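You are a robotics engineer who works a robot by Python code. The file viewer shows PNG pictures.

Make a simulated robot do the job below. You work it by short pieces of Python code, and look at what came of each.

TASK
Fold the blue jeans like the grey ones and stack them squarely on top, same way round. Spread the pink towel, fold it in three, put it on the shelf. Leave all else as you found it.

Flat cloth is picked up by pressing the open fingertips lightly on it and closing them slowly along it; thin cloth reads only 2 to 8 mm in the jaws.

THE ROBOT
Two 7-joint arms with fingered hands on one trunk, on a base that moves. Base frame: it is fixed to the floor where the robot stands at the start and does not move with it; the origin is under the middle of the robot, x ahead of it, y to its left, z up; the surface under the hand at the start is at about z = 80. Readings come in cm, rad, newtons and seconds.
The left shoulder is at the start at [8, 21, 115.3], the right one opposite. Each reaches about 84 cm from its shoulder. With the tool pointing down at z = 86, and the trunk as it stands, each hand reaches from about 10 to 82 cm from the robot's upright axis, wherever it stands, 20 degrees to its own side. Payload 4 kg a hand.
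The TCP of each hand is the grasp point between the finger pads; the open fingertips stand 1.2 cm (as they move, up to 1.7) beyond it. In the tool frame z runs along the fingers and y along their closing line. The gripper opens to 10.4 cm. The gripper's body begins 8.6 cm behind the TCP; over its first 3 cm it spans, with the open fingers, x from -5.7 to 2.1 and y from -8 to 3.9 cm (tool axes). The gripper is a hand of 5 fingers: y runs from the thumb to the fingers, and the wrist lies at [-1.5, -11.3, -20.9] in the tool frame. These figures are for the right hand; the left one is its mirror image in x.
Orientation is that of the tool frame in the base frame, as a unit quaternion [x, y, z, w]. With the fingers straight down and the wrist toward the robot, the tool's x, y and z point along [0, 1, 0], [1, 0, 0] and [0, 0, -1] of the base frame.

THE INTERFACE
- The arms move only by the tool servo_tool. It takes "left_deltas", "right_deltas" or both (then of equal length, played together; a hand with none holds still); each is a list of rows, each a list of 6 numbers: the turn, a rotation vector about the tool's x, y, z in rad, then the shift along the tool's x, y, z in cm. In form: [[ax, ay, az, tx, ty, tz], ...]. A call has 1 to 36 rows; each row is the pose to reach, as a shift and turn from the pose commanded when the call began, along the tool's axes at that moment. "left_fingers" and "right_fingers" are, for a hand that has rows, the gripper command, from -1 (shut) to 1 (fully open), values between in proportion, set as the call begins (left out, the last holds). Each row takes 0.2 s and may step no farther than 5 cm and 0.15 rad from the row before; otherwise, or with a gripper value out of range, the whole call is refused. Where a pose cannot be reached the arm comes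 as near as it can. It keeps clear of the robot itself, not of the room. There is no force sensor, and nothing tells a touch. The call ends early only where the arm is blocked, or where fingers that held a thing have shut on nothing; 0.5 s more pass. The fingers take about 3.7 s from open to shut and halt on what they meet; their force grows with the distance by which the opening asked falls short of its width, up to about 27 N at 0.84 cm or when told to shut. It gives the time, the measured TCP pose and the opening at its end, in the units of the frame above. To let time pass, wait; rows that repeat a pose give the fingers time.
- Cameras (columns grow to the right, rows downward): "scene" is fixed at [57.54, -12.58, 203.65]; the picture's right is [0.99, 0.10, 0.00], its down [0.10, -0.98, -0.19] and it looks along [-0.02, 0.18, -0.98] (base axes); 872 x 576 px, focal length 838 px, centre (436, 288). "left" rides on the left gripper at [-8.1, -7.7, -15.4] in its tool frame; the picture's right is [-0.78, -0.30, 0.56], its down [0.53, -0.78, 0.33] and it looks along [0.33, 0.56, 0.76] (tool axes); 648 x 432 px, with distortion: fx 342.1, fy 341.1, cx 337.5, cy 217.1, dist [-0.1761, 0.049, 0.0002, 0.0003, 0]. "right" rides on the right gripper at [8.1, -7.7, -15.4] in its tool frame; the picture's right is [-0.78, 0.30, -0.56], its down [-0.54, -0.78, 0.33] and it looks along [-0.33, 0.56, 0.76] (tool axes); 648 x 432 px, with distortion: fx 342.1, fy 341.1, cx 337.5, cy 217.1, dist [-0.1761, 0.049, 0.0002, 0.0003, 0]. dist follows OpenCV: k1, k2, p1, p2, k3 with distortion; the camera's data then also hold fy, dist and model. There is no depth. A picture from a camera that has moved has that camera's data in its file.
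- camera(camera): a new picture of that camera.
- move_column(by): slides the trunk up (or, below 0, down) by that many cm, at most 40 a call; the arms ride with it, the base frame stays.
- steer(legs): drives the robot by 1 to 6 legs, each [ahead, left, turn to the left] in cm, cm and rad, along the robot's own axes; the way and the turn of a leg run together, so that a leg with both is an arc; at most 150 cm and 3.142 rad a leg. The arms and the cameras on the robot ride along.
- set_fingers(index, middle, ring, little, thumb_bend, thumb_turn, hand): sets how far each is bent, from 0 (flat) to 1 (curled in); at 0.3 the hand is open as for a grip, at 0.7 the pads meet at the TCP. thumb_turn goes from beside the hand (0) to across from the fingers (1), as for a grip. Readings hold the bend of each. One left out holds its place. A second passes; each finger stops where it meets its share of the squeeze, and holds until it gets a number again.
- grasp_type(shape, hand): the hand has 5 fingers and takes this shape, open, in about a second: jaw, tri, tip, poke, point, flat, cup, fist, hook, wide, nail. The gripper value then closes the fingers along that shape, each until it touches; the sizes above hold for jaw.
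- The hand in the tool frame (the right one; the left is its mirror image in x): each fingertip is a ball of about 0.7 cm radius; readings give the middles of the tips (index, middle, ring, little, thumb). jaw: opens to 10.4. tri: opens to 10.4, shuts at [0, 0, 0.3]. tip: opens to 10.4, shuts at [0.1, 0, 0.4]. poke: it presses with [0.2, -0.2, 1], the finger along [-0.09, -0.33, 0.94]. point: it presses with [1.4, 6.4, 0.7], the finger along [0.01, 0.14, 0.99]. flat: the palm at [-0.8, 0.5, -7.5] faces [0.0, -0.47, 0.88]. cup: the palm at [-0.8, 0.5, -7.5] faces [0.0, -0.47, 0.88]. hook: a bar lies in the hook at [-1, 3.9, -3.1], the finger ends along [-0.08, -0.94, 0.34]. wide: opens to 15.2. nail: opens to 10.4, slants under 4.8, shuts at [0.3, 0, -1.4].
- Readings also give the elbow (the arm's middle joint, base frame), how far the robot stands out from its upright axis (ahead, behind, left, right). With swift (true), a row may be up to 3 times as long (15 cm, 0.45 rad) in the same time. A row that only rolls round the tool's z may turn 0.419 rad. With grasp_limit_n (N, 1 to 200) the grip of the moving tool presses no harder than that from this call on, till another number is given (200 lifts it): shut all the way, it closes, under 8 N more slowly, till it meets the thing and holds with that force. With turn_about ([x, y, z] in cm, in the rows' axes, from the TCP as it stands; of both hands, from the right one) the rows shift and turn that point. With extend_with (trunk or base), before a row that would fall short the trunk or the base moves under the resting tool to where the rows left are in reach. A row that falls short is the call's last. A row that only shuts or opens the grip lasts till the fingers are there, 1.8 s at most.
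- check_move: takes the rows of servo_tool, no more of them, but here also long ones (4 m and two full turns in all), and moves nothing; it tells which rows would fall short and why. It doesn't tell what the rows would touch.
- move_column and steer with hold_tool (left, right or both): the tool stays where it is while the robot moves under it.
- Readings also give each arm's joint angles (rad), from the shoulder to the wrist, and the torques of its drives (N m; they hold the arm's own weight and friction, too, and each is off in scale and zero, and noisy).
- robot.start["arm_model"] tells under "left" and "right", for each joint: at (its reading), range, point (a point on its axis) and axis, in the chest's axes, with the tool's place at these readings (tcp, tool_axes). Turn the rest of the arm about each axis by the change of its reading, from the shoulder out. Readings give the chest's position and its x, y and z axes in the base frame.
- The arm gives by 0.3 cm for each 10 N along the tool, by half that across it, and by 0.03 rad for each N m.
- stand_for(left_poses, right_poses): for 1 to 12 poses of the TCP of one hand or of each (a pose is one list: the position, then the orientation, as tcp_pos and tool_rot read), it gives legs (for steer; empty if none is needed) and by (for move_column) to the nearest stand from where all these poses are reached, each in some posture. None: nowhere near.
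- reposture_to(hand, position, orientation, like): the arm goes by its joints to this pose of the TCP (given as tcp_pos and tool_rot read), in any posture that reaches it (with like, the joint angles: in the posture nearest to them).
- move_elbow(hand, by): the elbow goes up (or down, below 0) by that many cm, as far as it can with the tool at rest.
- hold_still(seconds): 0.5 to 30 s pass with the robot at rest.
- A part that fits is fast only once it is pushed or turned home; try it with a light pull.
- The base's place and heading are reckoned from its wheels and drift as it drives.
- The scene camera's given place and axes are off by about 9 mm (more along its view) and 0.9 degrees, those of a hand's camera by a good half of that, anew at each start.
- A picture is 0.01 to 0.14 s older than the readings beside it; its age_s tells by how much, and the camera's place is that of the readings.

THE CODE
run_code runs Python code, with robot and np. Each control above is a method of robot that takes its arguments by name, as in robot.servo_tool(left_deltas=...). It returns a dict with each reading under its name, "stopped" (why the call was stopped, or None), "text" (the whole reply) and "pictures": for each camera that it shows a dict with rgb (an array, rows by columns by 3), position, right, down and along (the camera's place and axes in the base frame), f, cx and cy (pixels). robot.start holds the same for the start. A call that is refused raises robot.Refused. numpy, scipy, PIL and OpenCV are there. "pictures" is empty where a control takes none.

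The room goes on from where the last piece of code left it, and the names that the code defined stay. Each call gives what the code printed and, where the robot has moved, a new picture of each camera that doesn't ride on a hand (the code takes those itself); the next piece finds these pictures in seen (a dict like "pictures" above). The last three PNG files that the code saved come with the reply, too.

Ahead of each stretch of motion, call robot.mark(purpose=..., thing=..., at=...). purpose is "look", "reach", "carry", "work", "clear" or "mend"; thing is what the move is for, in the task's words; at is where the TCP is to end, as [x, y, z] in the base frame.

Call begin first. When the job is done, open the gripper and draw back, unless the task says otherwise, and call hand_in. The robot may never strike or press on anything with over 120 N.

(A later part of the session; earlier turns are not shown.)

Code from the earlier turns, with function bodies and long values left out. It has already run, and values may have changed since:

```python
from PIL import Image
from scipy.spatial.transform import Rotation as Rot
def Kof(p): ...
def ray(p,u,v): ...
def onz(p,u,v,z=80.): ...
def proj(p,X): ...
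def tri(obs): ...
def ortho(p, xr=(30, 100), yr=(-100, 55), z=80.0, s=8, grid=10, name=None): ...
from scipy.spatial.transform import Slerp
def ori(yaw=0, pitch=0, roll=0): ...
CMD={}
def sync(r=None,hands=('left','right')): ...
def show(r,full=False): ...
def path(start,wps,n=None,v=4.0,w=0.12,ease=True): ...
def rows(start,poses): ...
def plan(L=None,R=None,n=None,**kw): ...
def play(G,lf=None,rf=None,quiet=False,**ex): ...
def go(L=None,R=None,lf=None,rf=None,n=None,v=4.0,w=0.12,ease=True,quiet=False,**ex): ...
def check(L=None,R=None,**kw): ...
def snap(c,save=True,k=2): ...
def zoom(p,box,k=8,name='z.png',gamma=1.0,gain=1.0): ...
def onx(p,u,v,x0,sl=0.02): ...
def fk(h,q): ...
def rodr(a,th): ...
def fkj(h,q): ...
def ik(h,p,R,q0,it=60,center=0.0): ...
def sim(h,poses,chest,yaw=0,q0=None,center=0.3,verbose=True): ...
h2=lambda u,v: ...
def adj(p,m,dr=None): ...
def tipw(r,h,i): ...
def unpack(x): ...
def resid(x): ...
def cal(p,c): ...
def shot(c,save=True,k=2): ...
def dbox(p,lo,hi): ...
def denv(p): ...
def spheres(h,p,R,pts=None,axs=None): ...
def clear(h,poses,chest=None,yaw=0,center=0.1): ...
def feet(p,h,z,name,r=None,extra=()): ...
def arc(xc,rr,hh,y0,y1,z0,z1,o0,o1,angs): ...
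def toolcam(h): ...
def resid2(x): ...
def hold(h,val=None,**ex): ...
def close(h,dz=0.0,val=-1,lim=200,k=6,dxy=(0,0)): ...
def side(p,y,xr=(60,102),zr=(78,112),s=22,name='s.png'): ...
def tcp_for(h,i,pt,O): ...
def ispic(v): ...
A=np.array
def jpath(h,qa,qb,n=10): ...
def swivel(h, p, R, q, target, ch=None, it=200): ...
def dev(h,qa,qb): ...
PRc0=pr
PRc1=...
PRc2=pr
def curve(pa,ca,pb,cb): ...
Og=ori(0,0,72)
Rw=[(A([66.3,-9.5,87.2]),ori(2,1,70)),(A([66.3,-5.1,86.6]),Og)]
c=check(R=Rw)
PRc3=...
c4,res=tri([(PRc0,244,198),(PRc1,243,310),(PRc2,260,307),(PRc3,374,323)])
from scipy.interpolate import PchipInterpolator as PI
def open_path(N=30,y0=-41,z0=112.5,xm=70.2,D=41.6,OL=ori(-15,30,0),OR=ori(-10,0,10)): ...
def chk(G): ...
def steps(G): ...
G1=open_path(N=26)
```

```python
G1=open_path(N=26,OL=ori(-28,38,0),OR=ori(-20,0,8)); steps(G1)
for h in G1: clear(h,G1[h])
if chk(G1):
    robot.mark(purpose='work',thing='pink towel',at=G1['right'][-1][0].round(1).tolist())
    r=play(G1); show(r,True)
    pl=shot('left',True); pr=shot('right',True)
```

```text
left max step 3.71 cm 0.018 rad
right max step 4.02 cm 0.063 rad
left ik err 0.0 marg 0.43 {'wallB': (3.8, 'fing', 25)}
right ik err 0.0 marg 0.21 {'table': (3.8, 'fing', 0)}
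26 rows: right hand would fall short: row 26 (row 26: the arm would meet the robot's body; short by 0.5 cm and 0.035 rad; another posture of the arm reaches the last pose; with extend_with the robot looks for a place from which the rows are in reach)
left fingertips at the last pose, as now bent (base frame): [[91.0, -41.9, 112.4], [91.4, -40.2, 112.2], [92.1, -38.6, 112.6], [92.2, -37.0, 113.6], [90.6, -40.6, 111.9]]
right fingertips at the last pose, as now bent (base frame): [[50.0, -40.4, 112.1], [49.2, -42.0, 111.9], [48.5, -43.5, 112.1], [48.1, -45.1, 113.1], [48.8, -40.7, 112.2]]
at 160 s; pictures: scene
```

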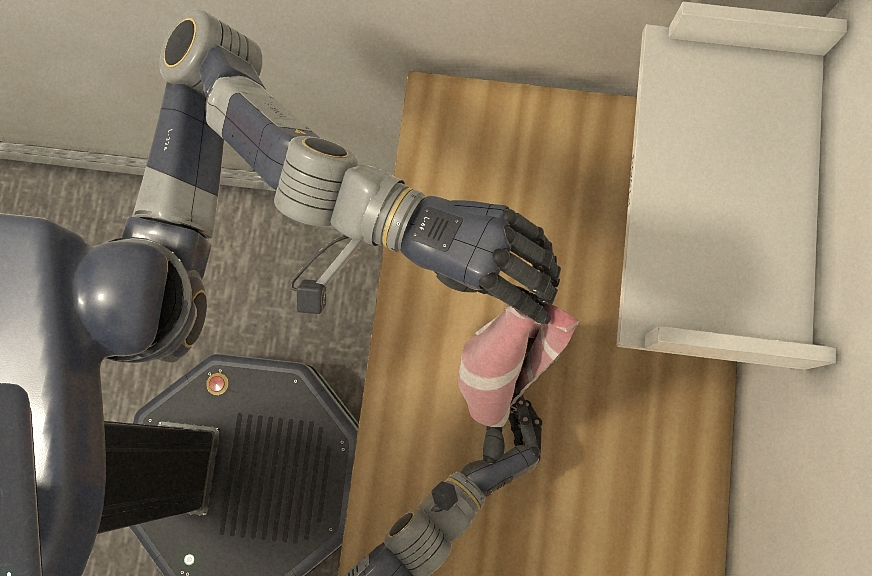

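```python
G1=open_path(N=26,OL=ori(-28,38,0),OR=ori(-12,-4,14),xm=70.6); steps(G1)
if chk(G1):
    robot.mark(purpose='work',thing='pink towel',at=G1['right'][-1][0].round(1).tolist())
    r=play(G1); show(r,True)
    pl=shot('left',True); pr=shot('right',True)
```

```text
left max step 3.72 cm 0.018 rad
right max step 4.03 cm 0.063 rad
26 rows: every row is in reach
t 165.3 stopped None base [15.42, -21.16, -0.005] chest [15.79, -21.25, 115.34] out [79.0, 27.0, 29.0, 57.0]
  left [91.12, -41.3, 112.61] w 0.0 elbow [52.8, -7.3, 116.9] q [-0.3, 1.639, -1.332, 0.483, 0.803, -0.52, 0.602]
  right [49.97, -41.24, 112.6] w 0.0 elbow [29.8, -71.0, 120.3] q [1.299, 1.787, -0.71, 2.194, 1.794, -1.709, 1.319]
  err left [-0.28 -0.3   0.11] 0.006
  err right [ 0.17 -0.24  0.1 ] 0.008
t 165.3 stopped None base [15.42, -21.16, -0.005] chest [15.79, -21.25, 115.34] out [79.0, 27.0, 29.0, 57.0]
  left [91.12, -41.3, 112.61] w 0.0 elbow [52.8, -7.3, 116.9] q [-0.3, 1.639, -1.332, 0.483, 0.803, -0.52, 0.602]
    tips [[-0.68, 0.44, 0.47], [1.02, -0.22, 0.5], [2.71, 0.07, -0.02], [4.19, 0.06, -1.28], [0.34, -0.77, 0.3]] bend [0.69, 0.72, 0.72, 0.72, 0.7, 1.0] tau [3.4, 19.51, 1.94, 0.83, -0.82, 0.95, -0.02]
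  right [49.97, -41.24, 112.6] w 0.0 elbow [29.8, -71.0, 120.3] q [1.299, 1.787, -0.71, 2.194, 1.794, -1.709, 1.319]
    tips [[0.8, 0.52, 0.49], [-1.07, 0.31, 0.36], [-2.71, 0.01, 0.03], [-4.22, 0.18, -1.21], [0.05, -0.48, 0.31]] bend [0.67, 0.71, 0.72, 0.72, 0.7, 1.0] tau [-0.23, 8.46, 3.41, -2.59, 0.3, 0.13, -0.04]
at 166 s; pictures: scene, left.png, right.png
```

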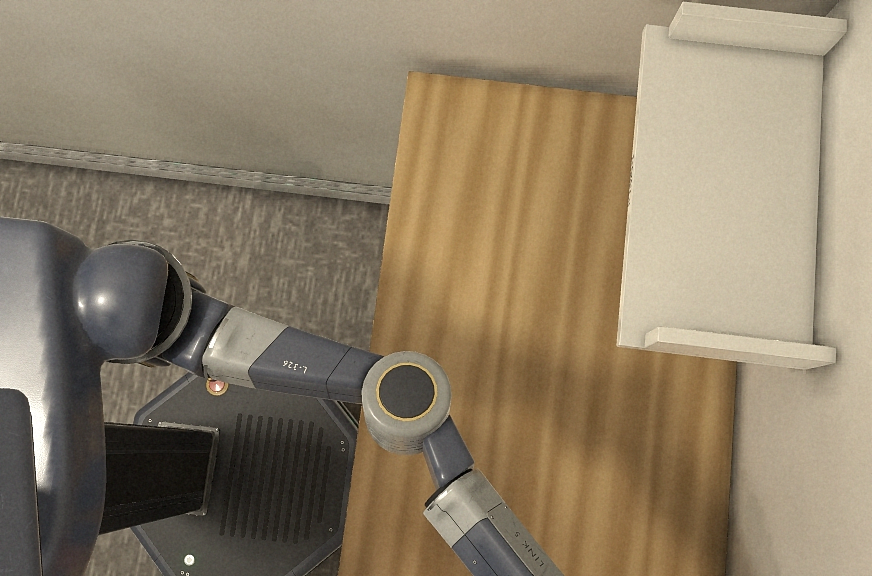

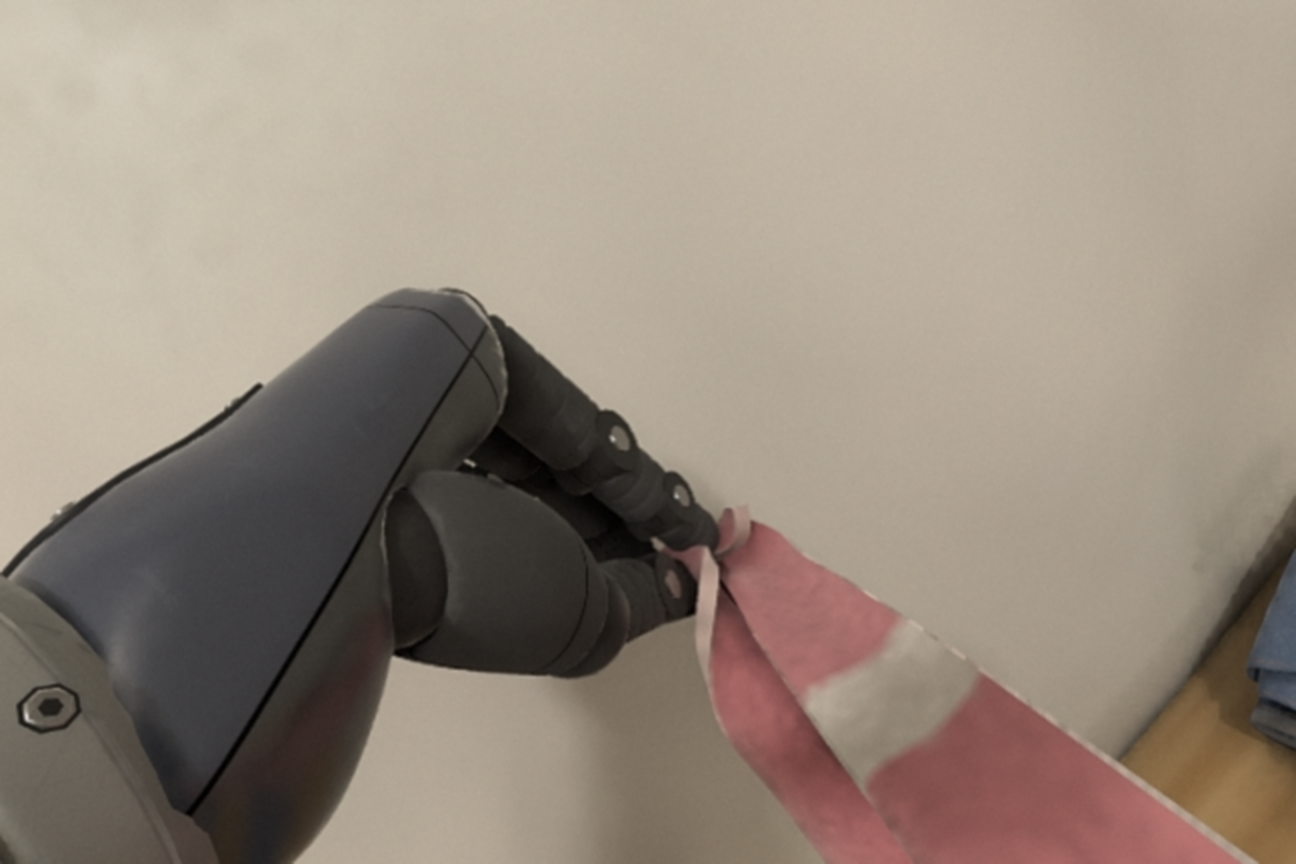

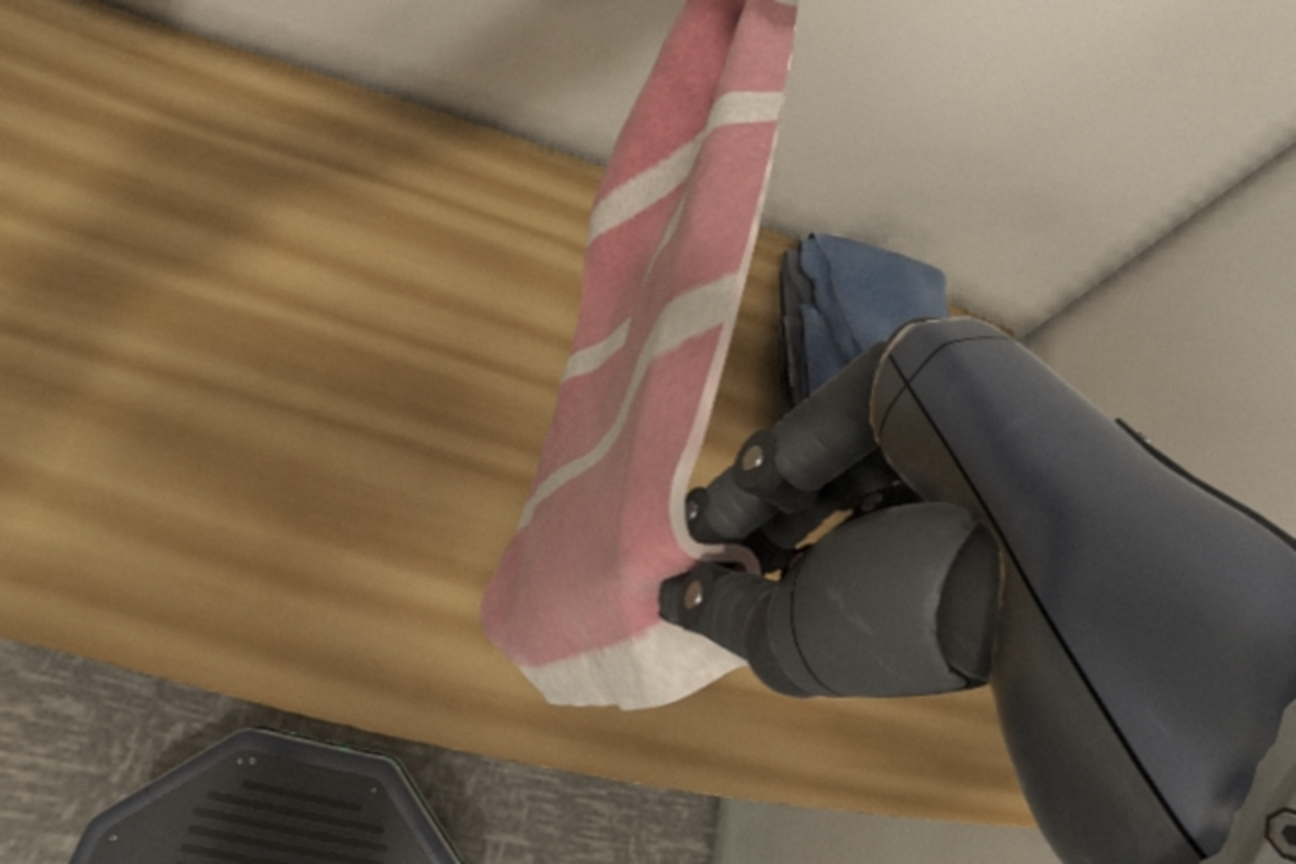

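```python
YZ=[(-39.5,109),(-32,104.5),(-22,98),(-13,90.3),(-7.5,84.3)]
oL=[(-26,37,0),(-20,32,0),(-8,25,0),(5,18,0),(12,14,0)]; oR=[(-12,-3,14),(-15,-1,12),(-22,0,8),(-30,0,5),(-35,0,3)]
Lw=[(A([91.5,y,z]),ori(*o)) for (y,z),o in zip(YZ,oL)]; Rw=[(A([49.6,y,z]),ori(*o)) for (y,z),o in zip(YZ,oR)]
def plan2(Lw,Rw,N,ease=0.4):
    # both hands on one time base
    ps=[CMD['left'][0]]+[p for p,_ in Lw]; t=np.r_[0,np.cumsum([np.linalg.norm(ps[i+1]-ps[i])+1e-3 for i in range(len(Lw))])]; t/=t[-1]
    s=np.arange(1,N+1)/N; s=np.clip((1-ease)*s+ease*(3*s*s-2*s**3),0,1); G={}
    for h,W in (('left',Lw),('right',Rw)):
        f=PI(t,A([CMD[h][0]]+[p for p,_ in W])); sl=Slerp(t,Rot.concatenate([CMD[h][1]]+[o for _,o in W])); G[h]=list(zip(f(s),sl(s)))
    return G
G2=plan2(Lw,Rw,20); steps(G2)
for h in G2: clear(h,G2[h])
if chk(G2):
    robot.mark(purpose='work',thing='pink towel',at=[91.5,-7.5,84.3])
    r=play(G2)
    pl=shot('left',True); pr=shot('right',True)
```

```text
left max step 2.66 cm 0.057 rad
right max step 2.66 cm 0.033 rad
left ik err 0.0 marg 0.45 {'shelf': (5.6, 'wrist', 19), 'sideR': (6.6, 'wrist', 19), 'wallB': (2.6, 'fing', 19), 'table': (6.4, 'thumb', 19)}
right ik err 0.0 marg 0.18 {'table': (7.1, 'fing', 19)}
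20 rows: every row is in reach
t 174.2 stopped None base [15.42, -21.16, -0.005] chest [15.83, -20.92, 115.38] out [79.0, 27.0, 37.0, 30.0]
  left [91.3, -7.52, 84.39] w 0.0 elbow [50.9, 8.2, 105.8] q [0.234, 1.255, -1.459, 0.792, 0.476, -0.874, 1.129]
  right [49.75, -7.53, 84.45] w 0.0 elbow [50.3, -28.9, 115.7] q [-0.525, 1.559, -1.925, 1.417, 1.22, -1.744, 2.601]
  err left [-0.2  -0.02  0.09] 0.003
  err right [ 0.15 -0.03  0.15] 0.005
at 174 s; pictures: scene, left.png, right.png
```

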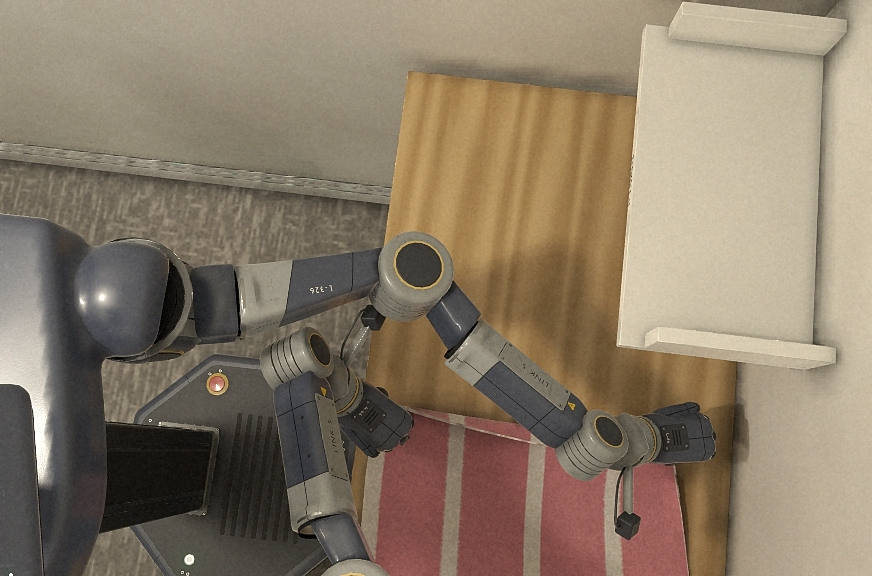

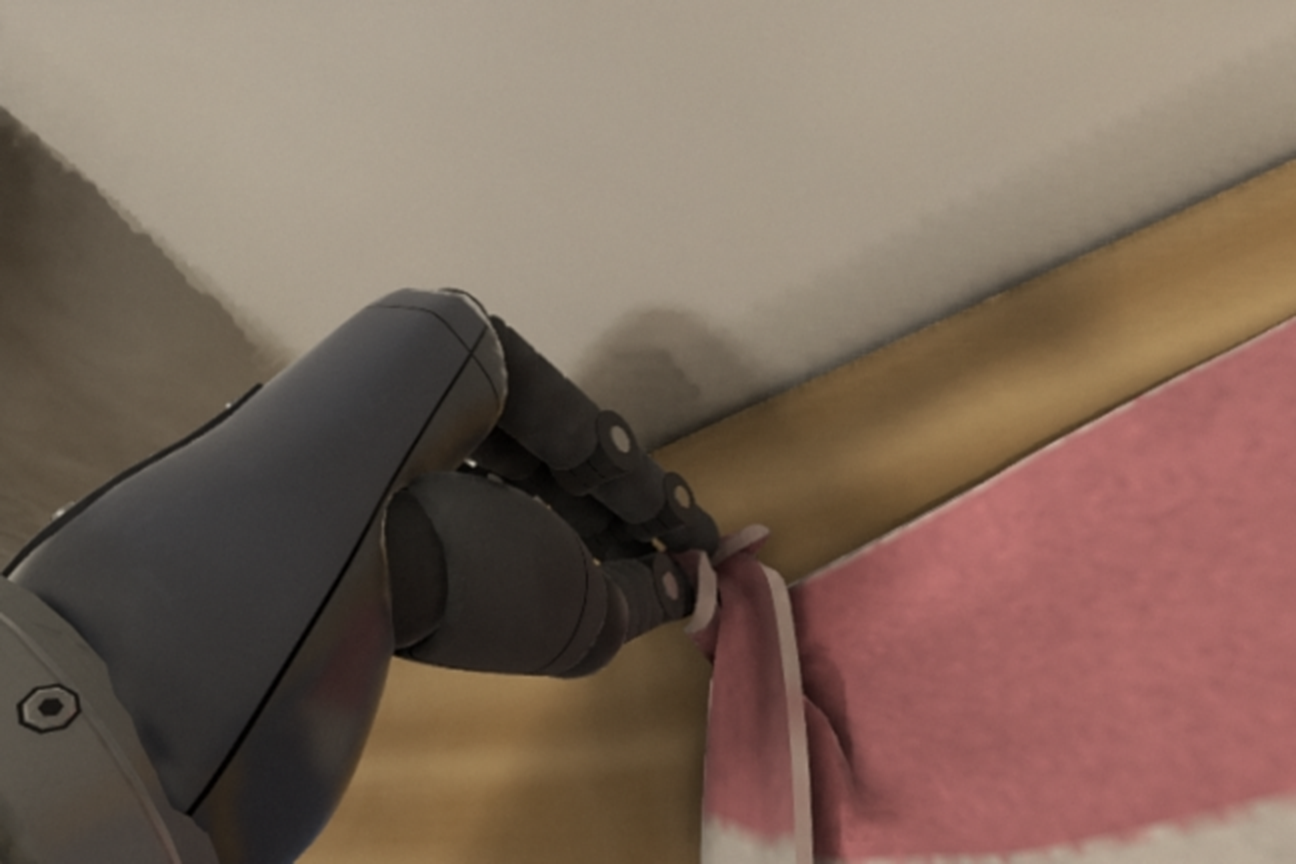

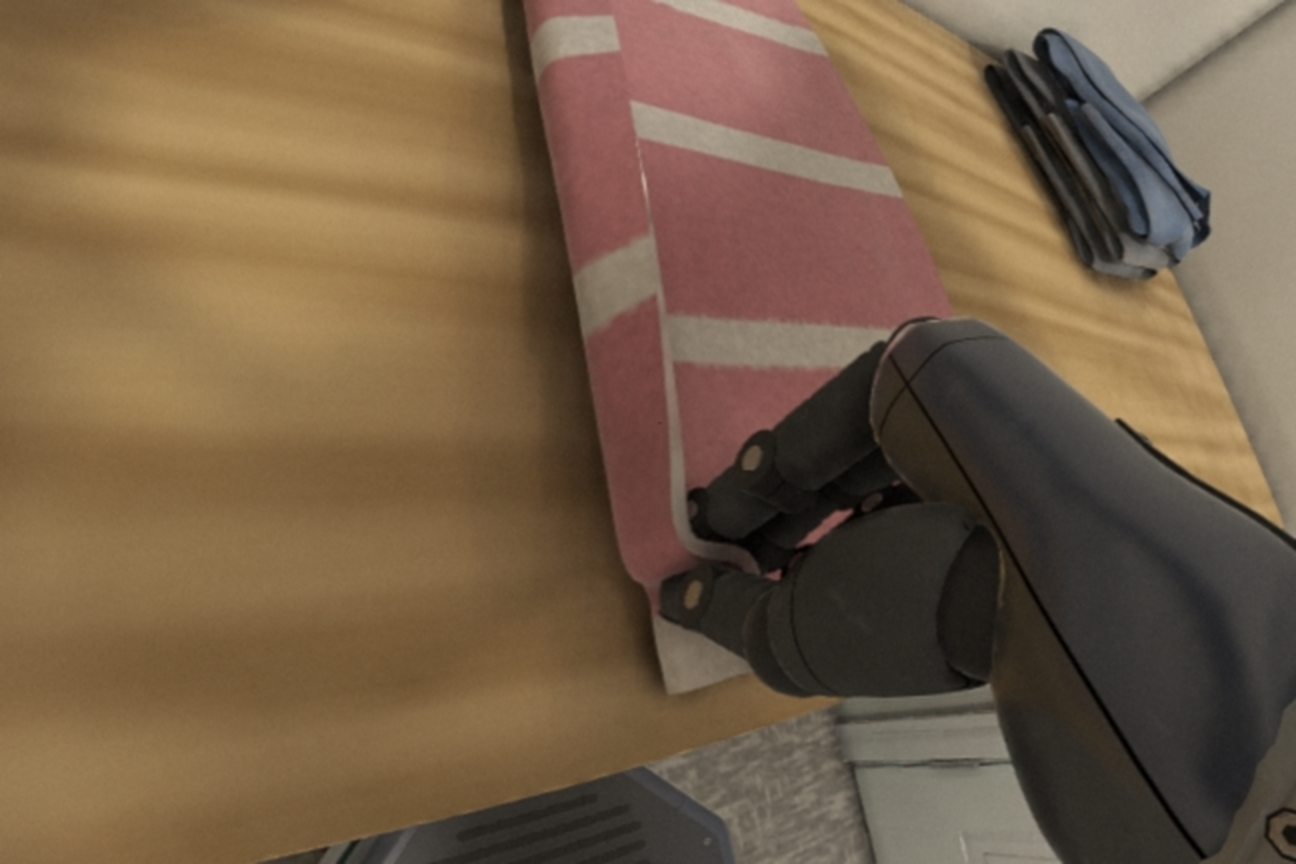

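```python
ps=shot('scene',False)
a=ortho(ps,(42,100),(-52,8),80.6,s=13,grid=10); b=ortho(pr,(42,100),(-52,8),80.6,s=13,grid=10)
W=Image.new('RGB',(a.width*2,a.height)); W.paste(a,(0,0)); W.paste(b,(a.width,0)); W.save('o1.png')
ortho(pl,(70,102),(-40,4),80.6,s=22,grid=5,name='o2.png')
zoom(ps,(340,380,740,576),k=4,name='z1.png')
```

```text
at 174 s; pictures: o1.png, o2.png, z1.png
```

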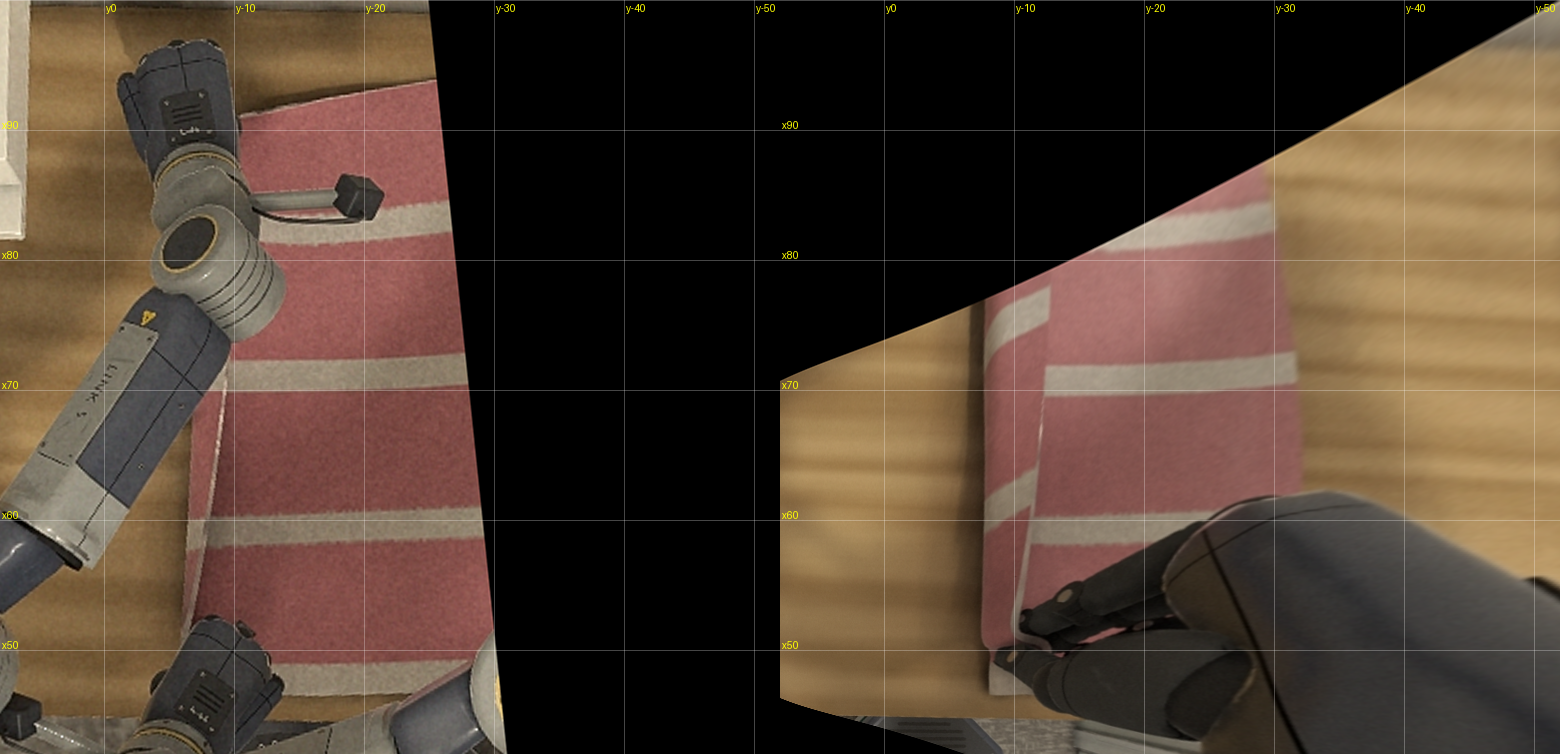

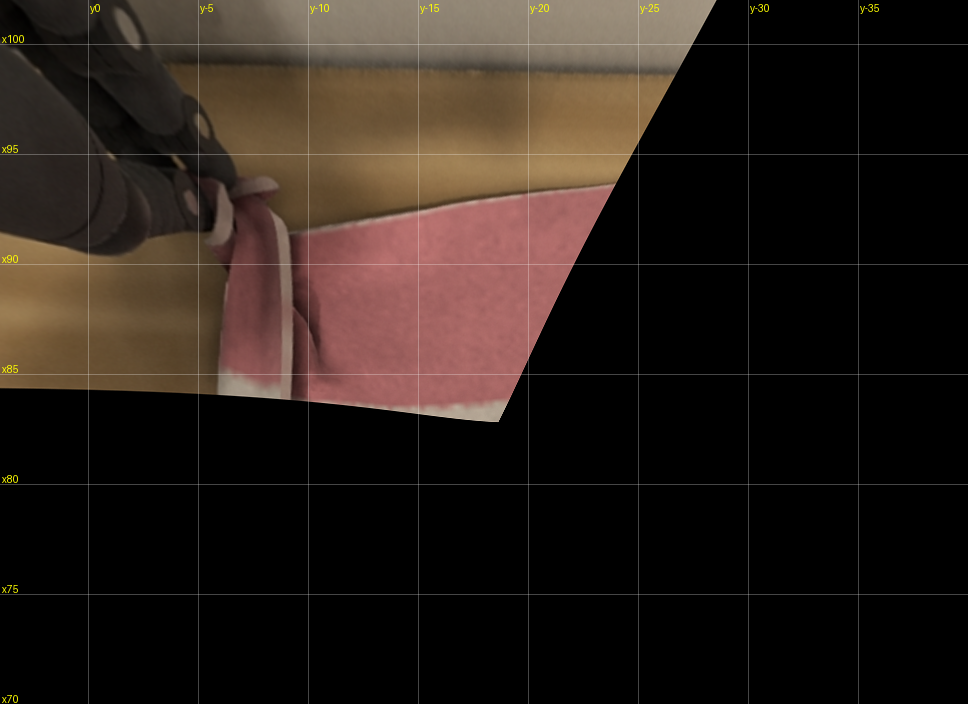

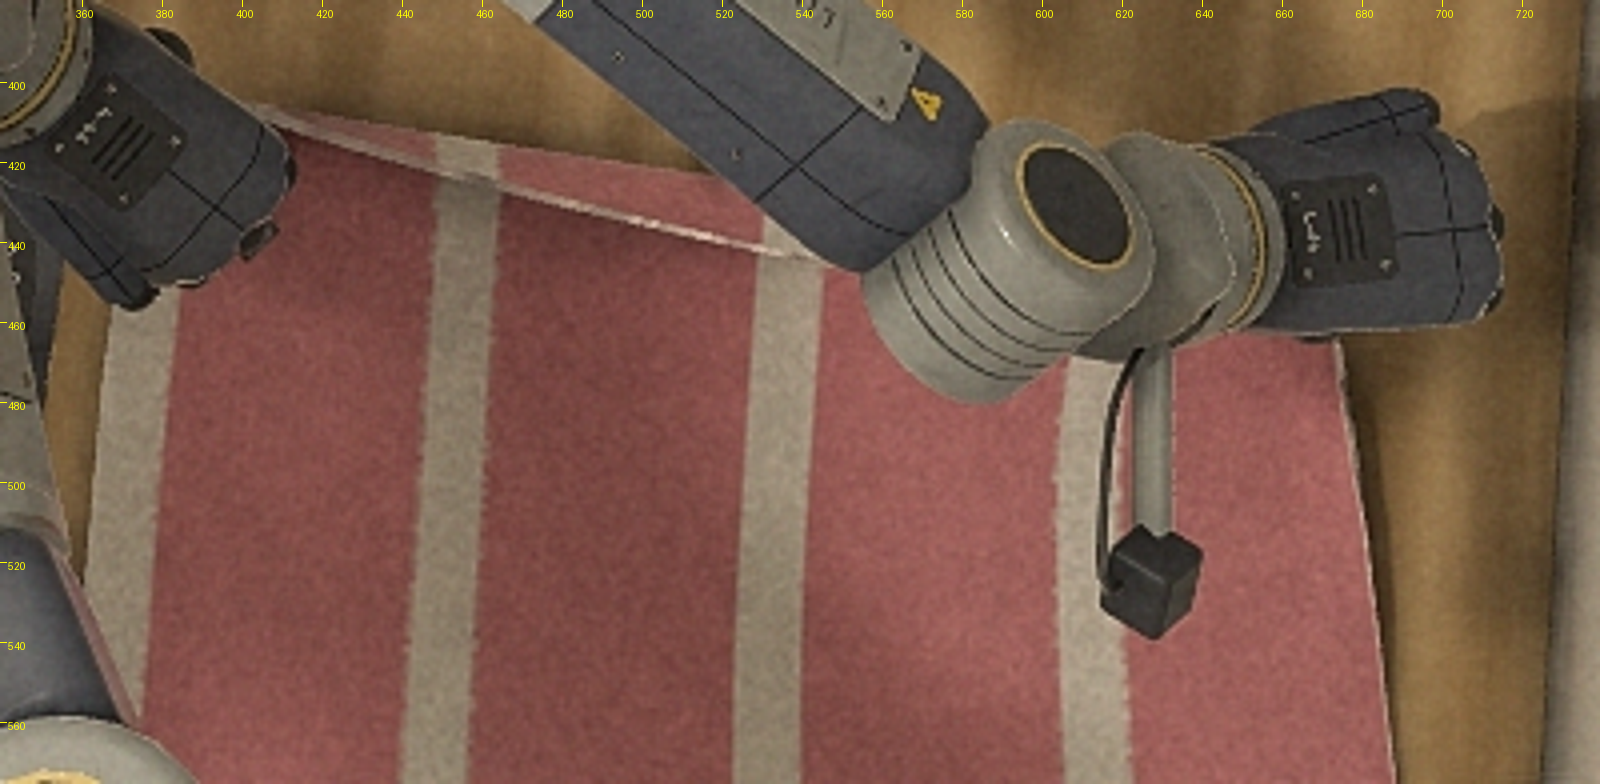

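```python
Lw=[(A([91.8,-6.3,83.3]),ori(28,12,0))]; Rw=[(A([49.5,-6.3,83.3]),ori(-38,0,0))]
Lu=[(A([91.6,-5.9,86.]),ori(28,14,0)),(A([89.5,-5.8,91.]),ori(24,20,0))]; Ru=[(A([49.2,-5.8,86.]),ori(-36,0,0)),(A([49.5,-6.5,91.]),ori(-28,0,4))]
G=plan2(Lw+Lu,Rw+Ru,10)
for h in G: clear(h,G[h])
if chk(G):
    go(L=Lw,R=Rw,n=3,quiet=True)
    robot.mark(purpose='clear',thing='pink towel',at=[89.5,-5.8,91])
    hold(['left','right'],-0.3)
    r=play(plan2(Lu,Ru,6),lf=0,rf=0)
    pl=shot('left',True); pr=shot('right',True)
```

```text
left ik err 0.0 marg 0.48 {'shelf': (4.4, 'kn', 9), 'sideR': (4.4, 'kn', 9), 'wallB': (2.5, 'fing', 1), 'table': (5.6, 'thumb', 1)}
right ik err 0.0 marg 0.22 {'table': (6.1, 'fing', 1)}
10 rows: every row is in reach
t 180.6 stopped None base [15.42, -21.16, -0.005] chest [15.81, -20.95, 115.43] out [78.0, 27.0, 34.0, 30.0]
  left [89.33, -5.84, 91.03] w 5.05 elbow [52.4, 4.9, 122.4] q [0.129, 1.758, -2.34, 1.007, 1.004, -0.904, 1.792]
  right [49.45, -6.45, 90.98] w 5.02 elbow [50.4, -29.8, 119.7] q [-0.496, 1.695, -1.836, 1.503, 1.26, -1.789, 2.475]
  err left [-0.17 -0.04  0.03] 0.006
  err right [-0.05  0.05 -0.02] 0.006
at 181 s; pictures: scene, left.png, right.png
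```

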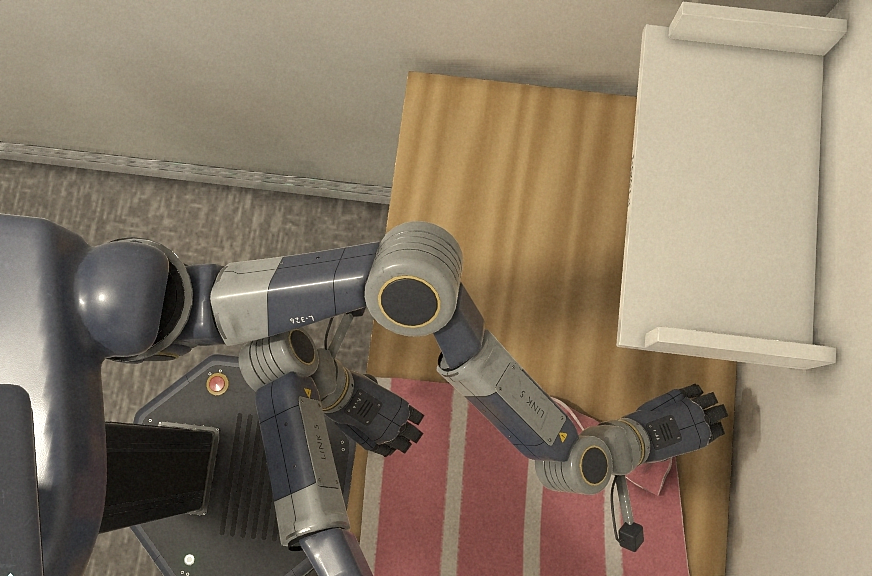

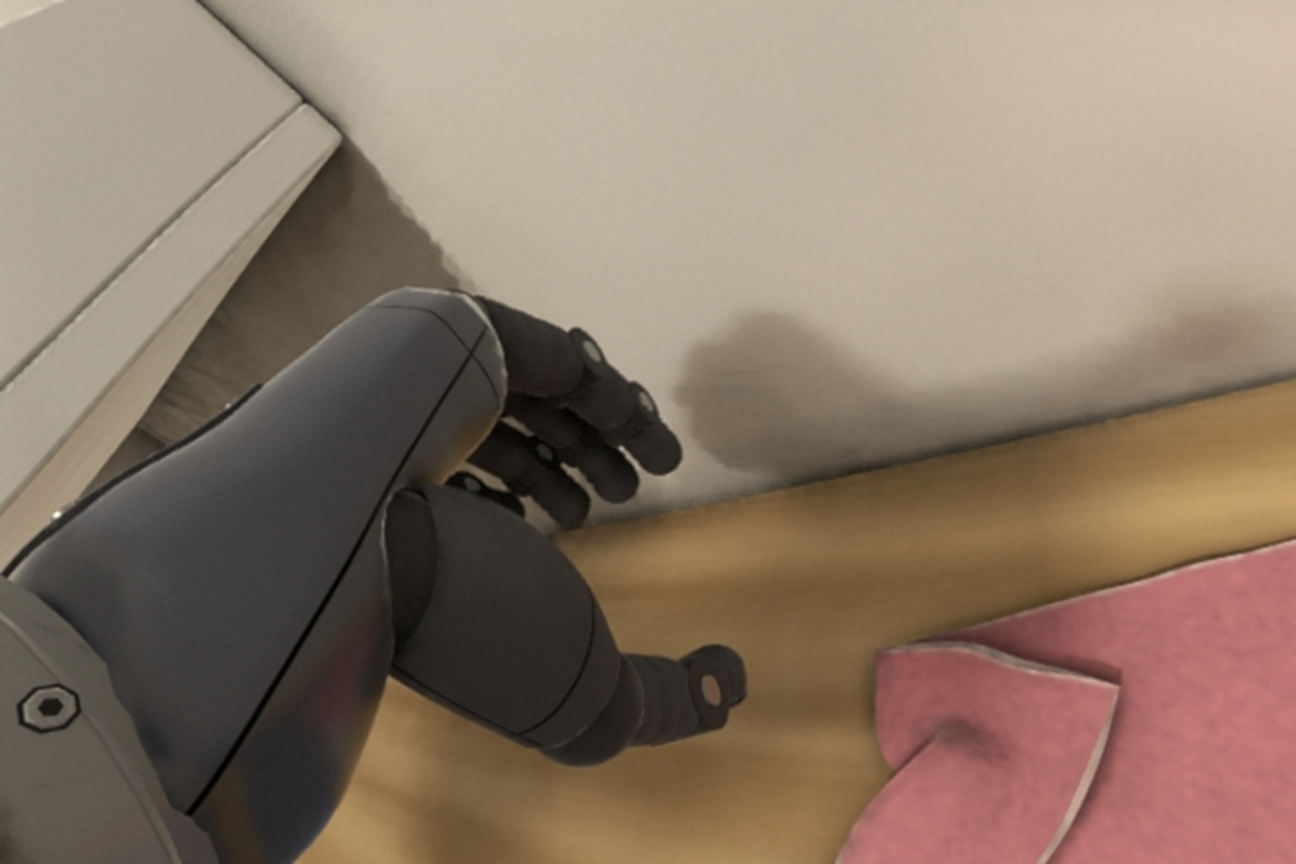

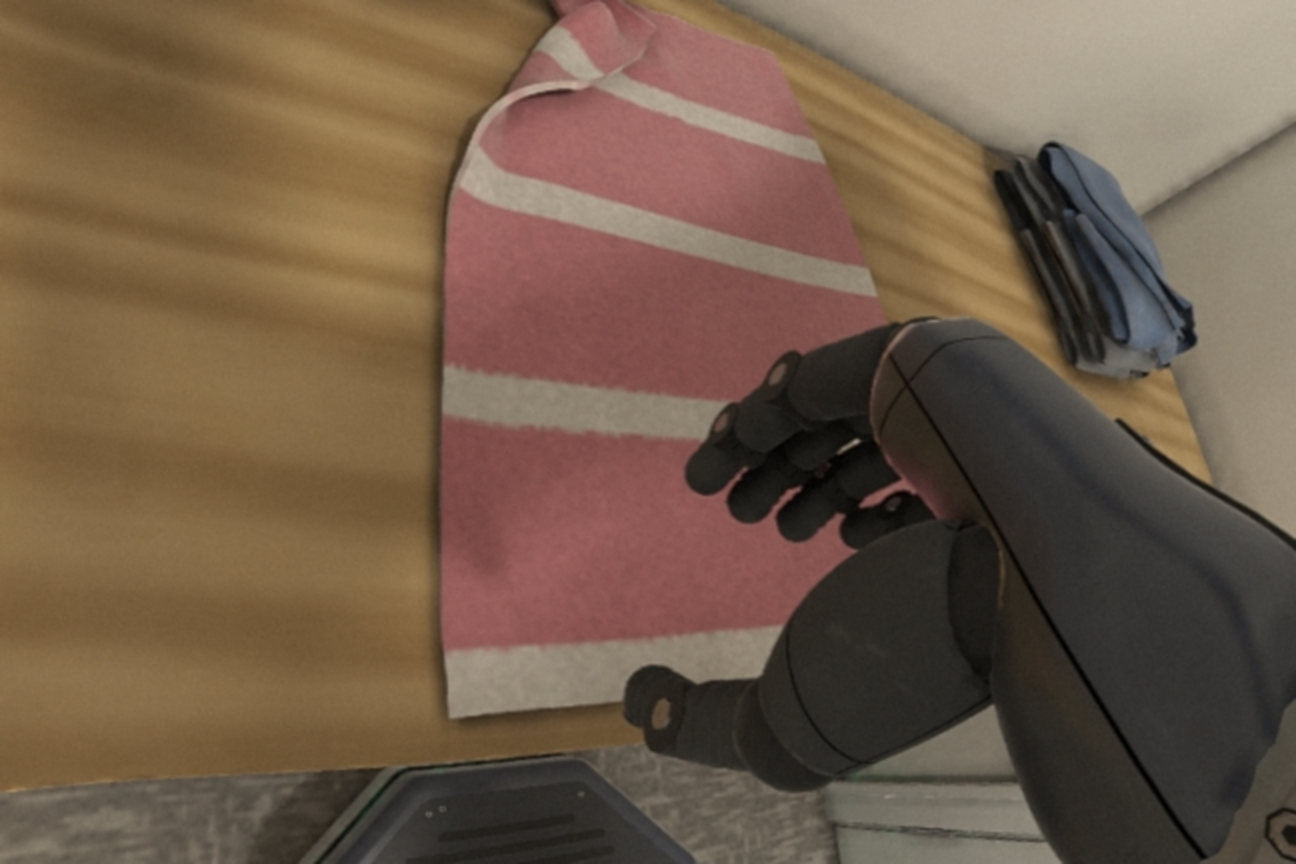

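```python
ps=shot('scene',False)
a=ortho(ps,(66,100),(-34,4),80.8,s=20,grid=5); b=ortho(pl,(66,100),(-34,4),80.8,s=20,grid=5); c_=ortho(pr,(66,100),(-34,4),80.8,s=20,grid=5)
W=Image.new('RGB',(a.width*2,a.height*2)); W.paste(a,(0,0)); W.paste(b,(a.width,0)); W.paste(c_,(0,a.height)); W.save('o1.png')
zoom(pr,(215,0,355,110),k=9,name='z1.png',gamma=0.8)
zoom(ps,(540,385,700,510),k=8,name='z2.png',gamma=0.8)
```

```text
at 181 s; pictures: o1.png, z1.png, z2.png
```

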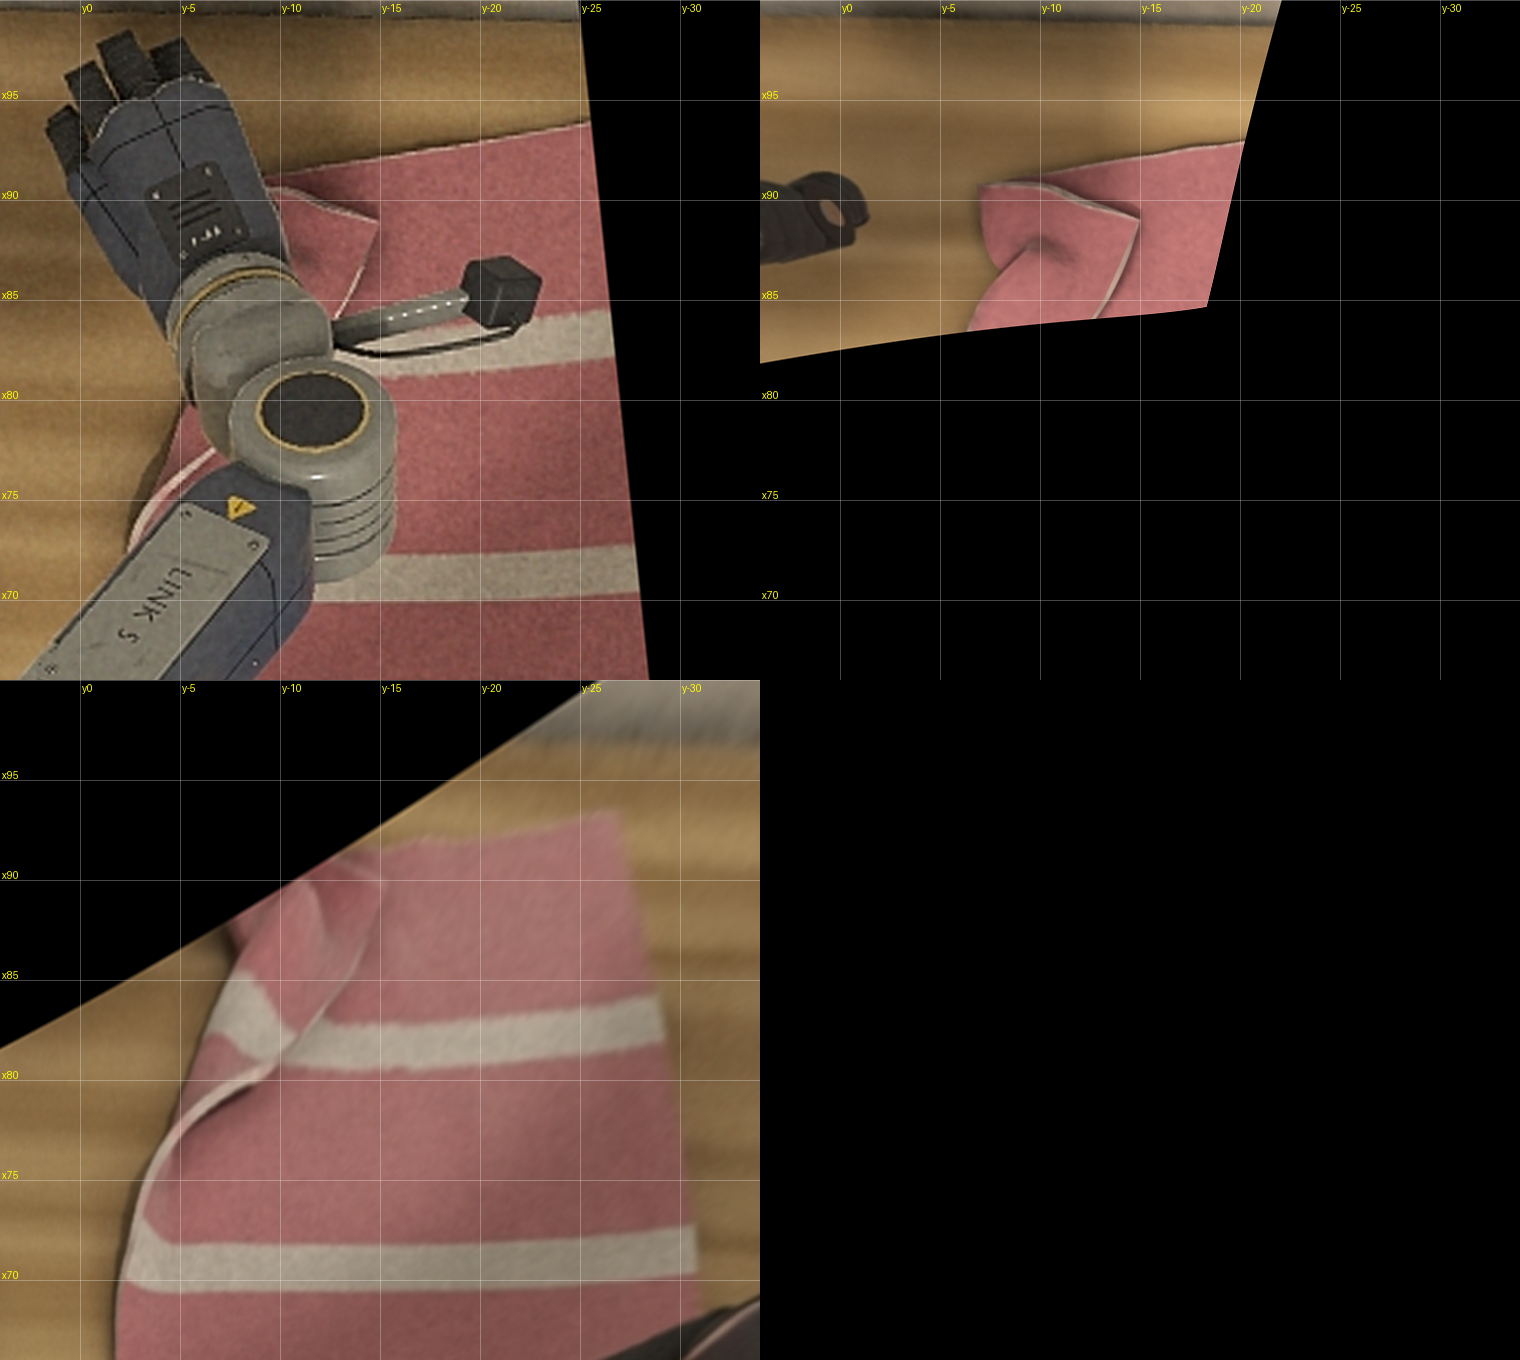

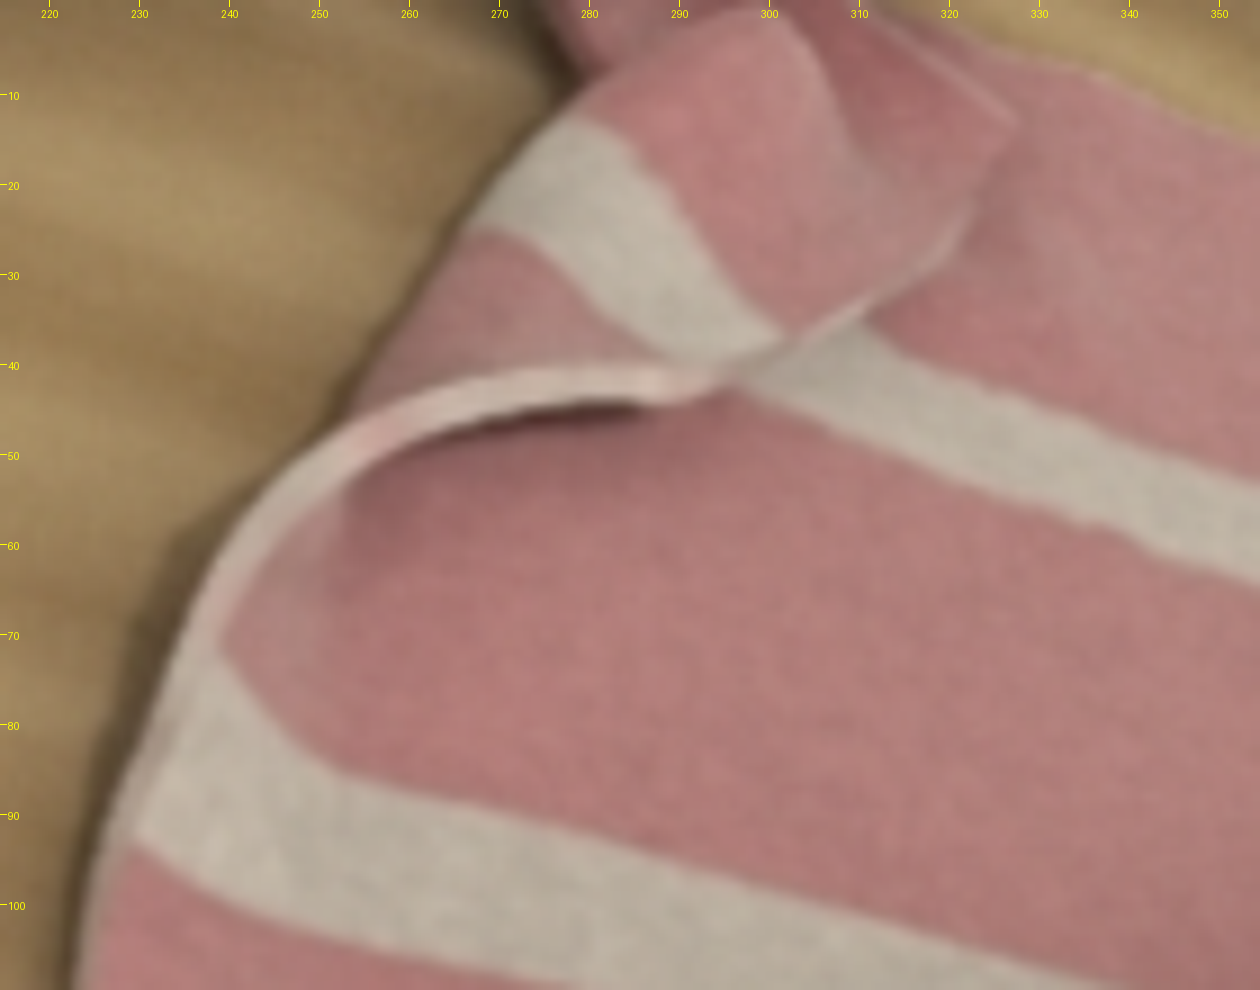

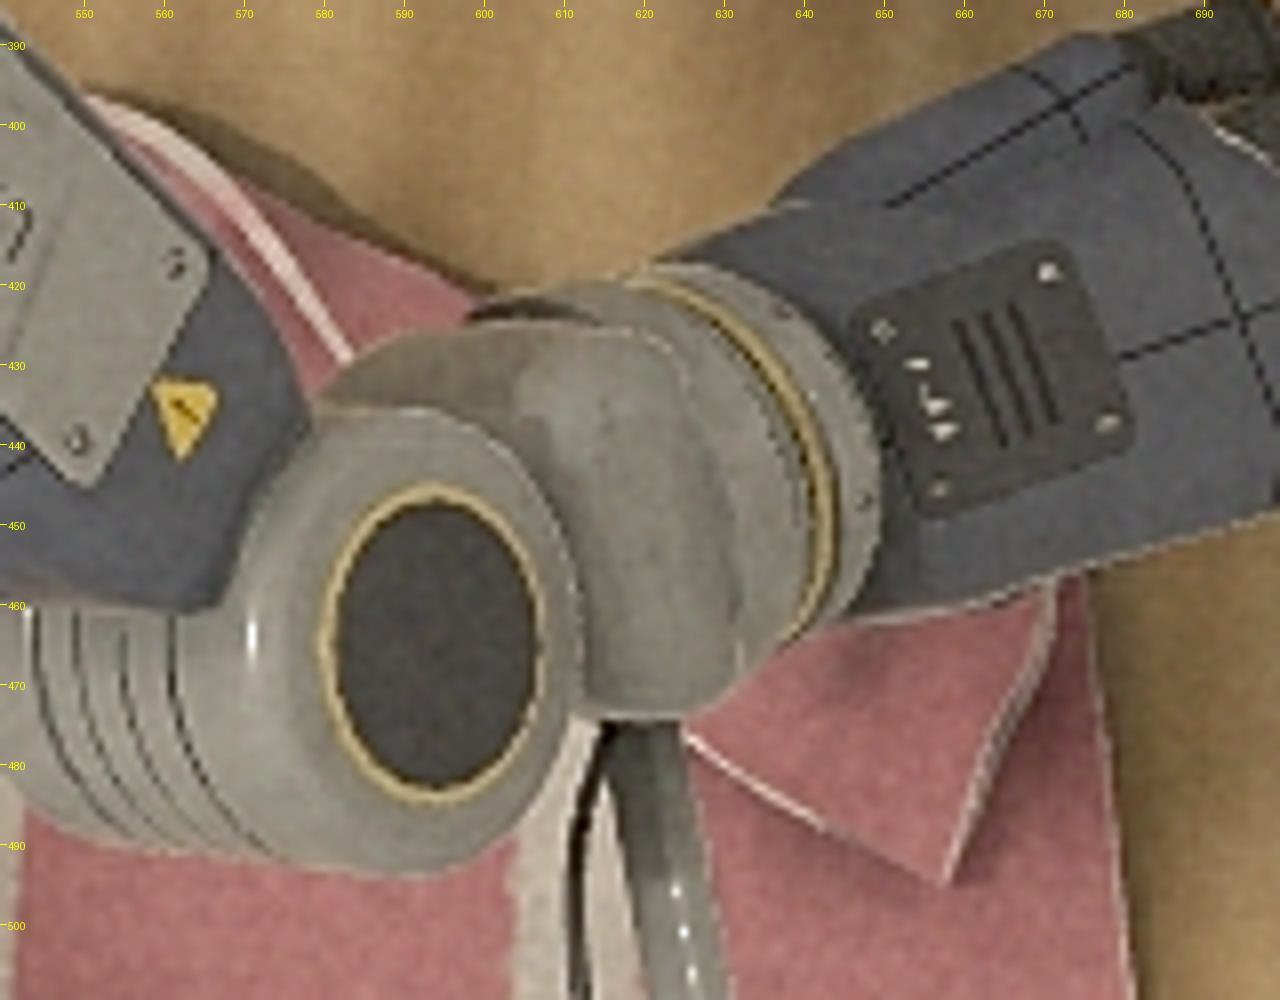

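```python
print('tip',tri([(ps,658,495),(pl,559,342.5),(pr,327.5,13)]))
Of=ori(38,8,0); Pf=A([86.9,-12.9,82.05])
Lw=[(A([87.2,-12.2,86.5]),ori(35,10,0)),(Pf+[0,0,1.4],Of)]
c=check(L=Lw+[(Pf,Of),(A([88.5,-7,86.]),Of),(A([90.8,0,82.6]),Of)])
clear('left',path(CMD['left'],Lw+[(Pf,Of),(A([88.5,-7,86.]),Of),(A([90.8,0,82.6]),Of),(A([90.8,0.5,87]),Of)]))
if 'every row' in c['text']:
    robot.mark(purpose='mend',thing='pink towel',at=Pf.tolist())
    r=go(L=Lw,lf=-0.35,v=2.5); pl=shot('left',False); feet(pl,'left',80.8,'z1.png')
    print([tipw(r,'left',i).round(1) for i in (0,1,2,4)])
```

```text
tip (array([ 88.85, -14.96,  81.31]), [0.09, 0.08, 0.02])
9 rows: left hand would fall short: row 1, 2, 3, 4, 5, 6, 7, 8, 9 (row 1: the arm would meet the other arm; short by 1.7 cm and 0.052 rad; the last pose is in reach with the trunk moved by -15.0 cm; with extend_with the robot looks for a place from which the rows are in reach)
left fingertips at the last pose, as now bent (base frame): [[93.6, 1.6, 82.7], [92.6, 2.9, 82.7], [91.5, 4.2, 83.1], [90.6, 5.4, 84.4], [88.0, -2.1, 81.9]]
left ik err 0.0 marg 0.45 {'shelf': (2.3, 'palm', 9), 'sideR': (2.3, 'palm', 9), 'wallB': (3.7, 'fing', 9), 'table': (5.1, 'thumb', 3)}
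at 181 s; pictures: scene
```

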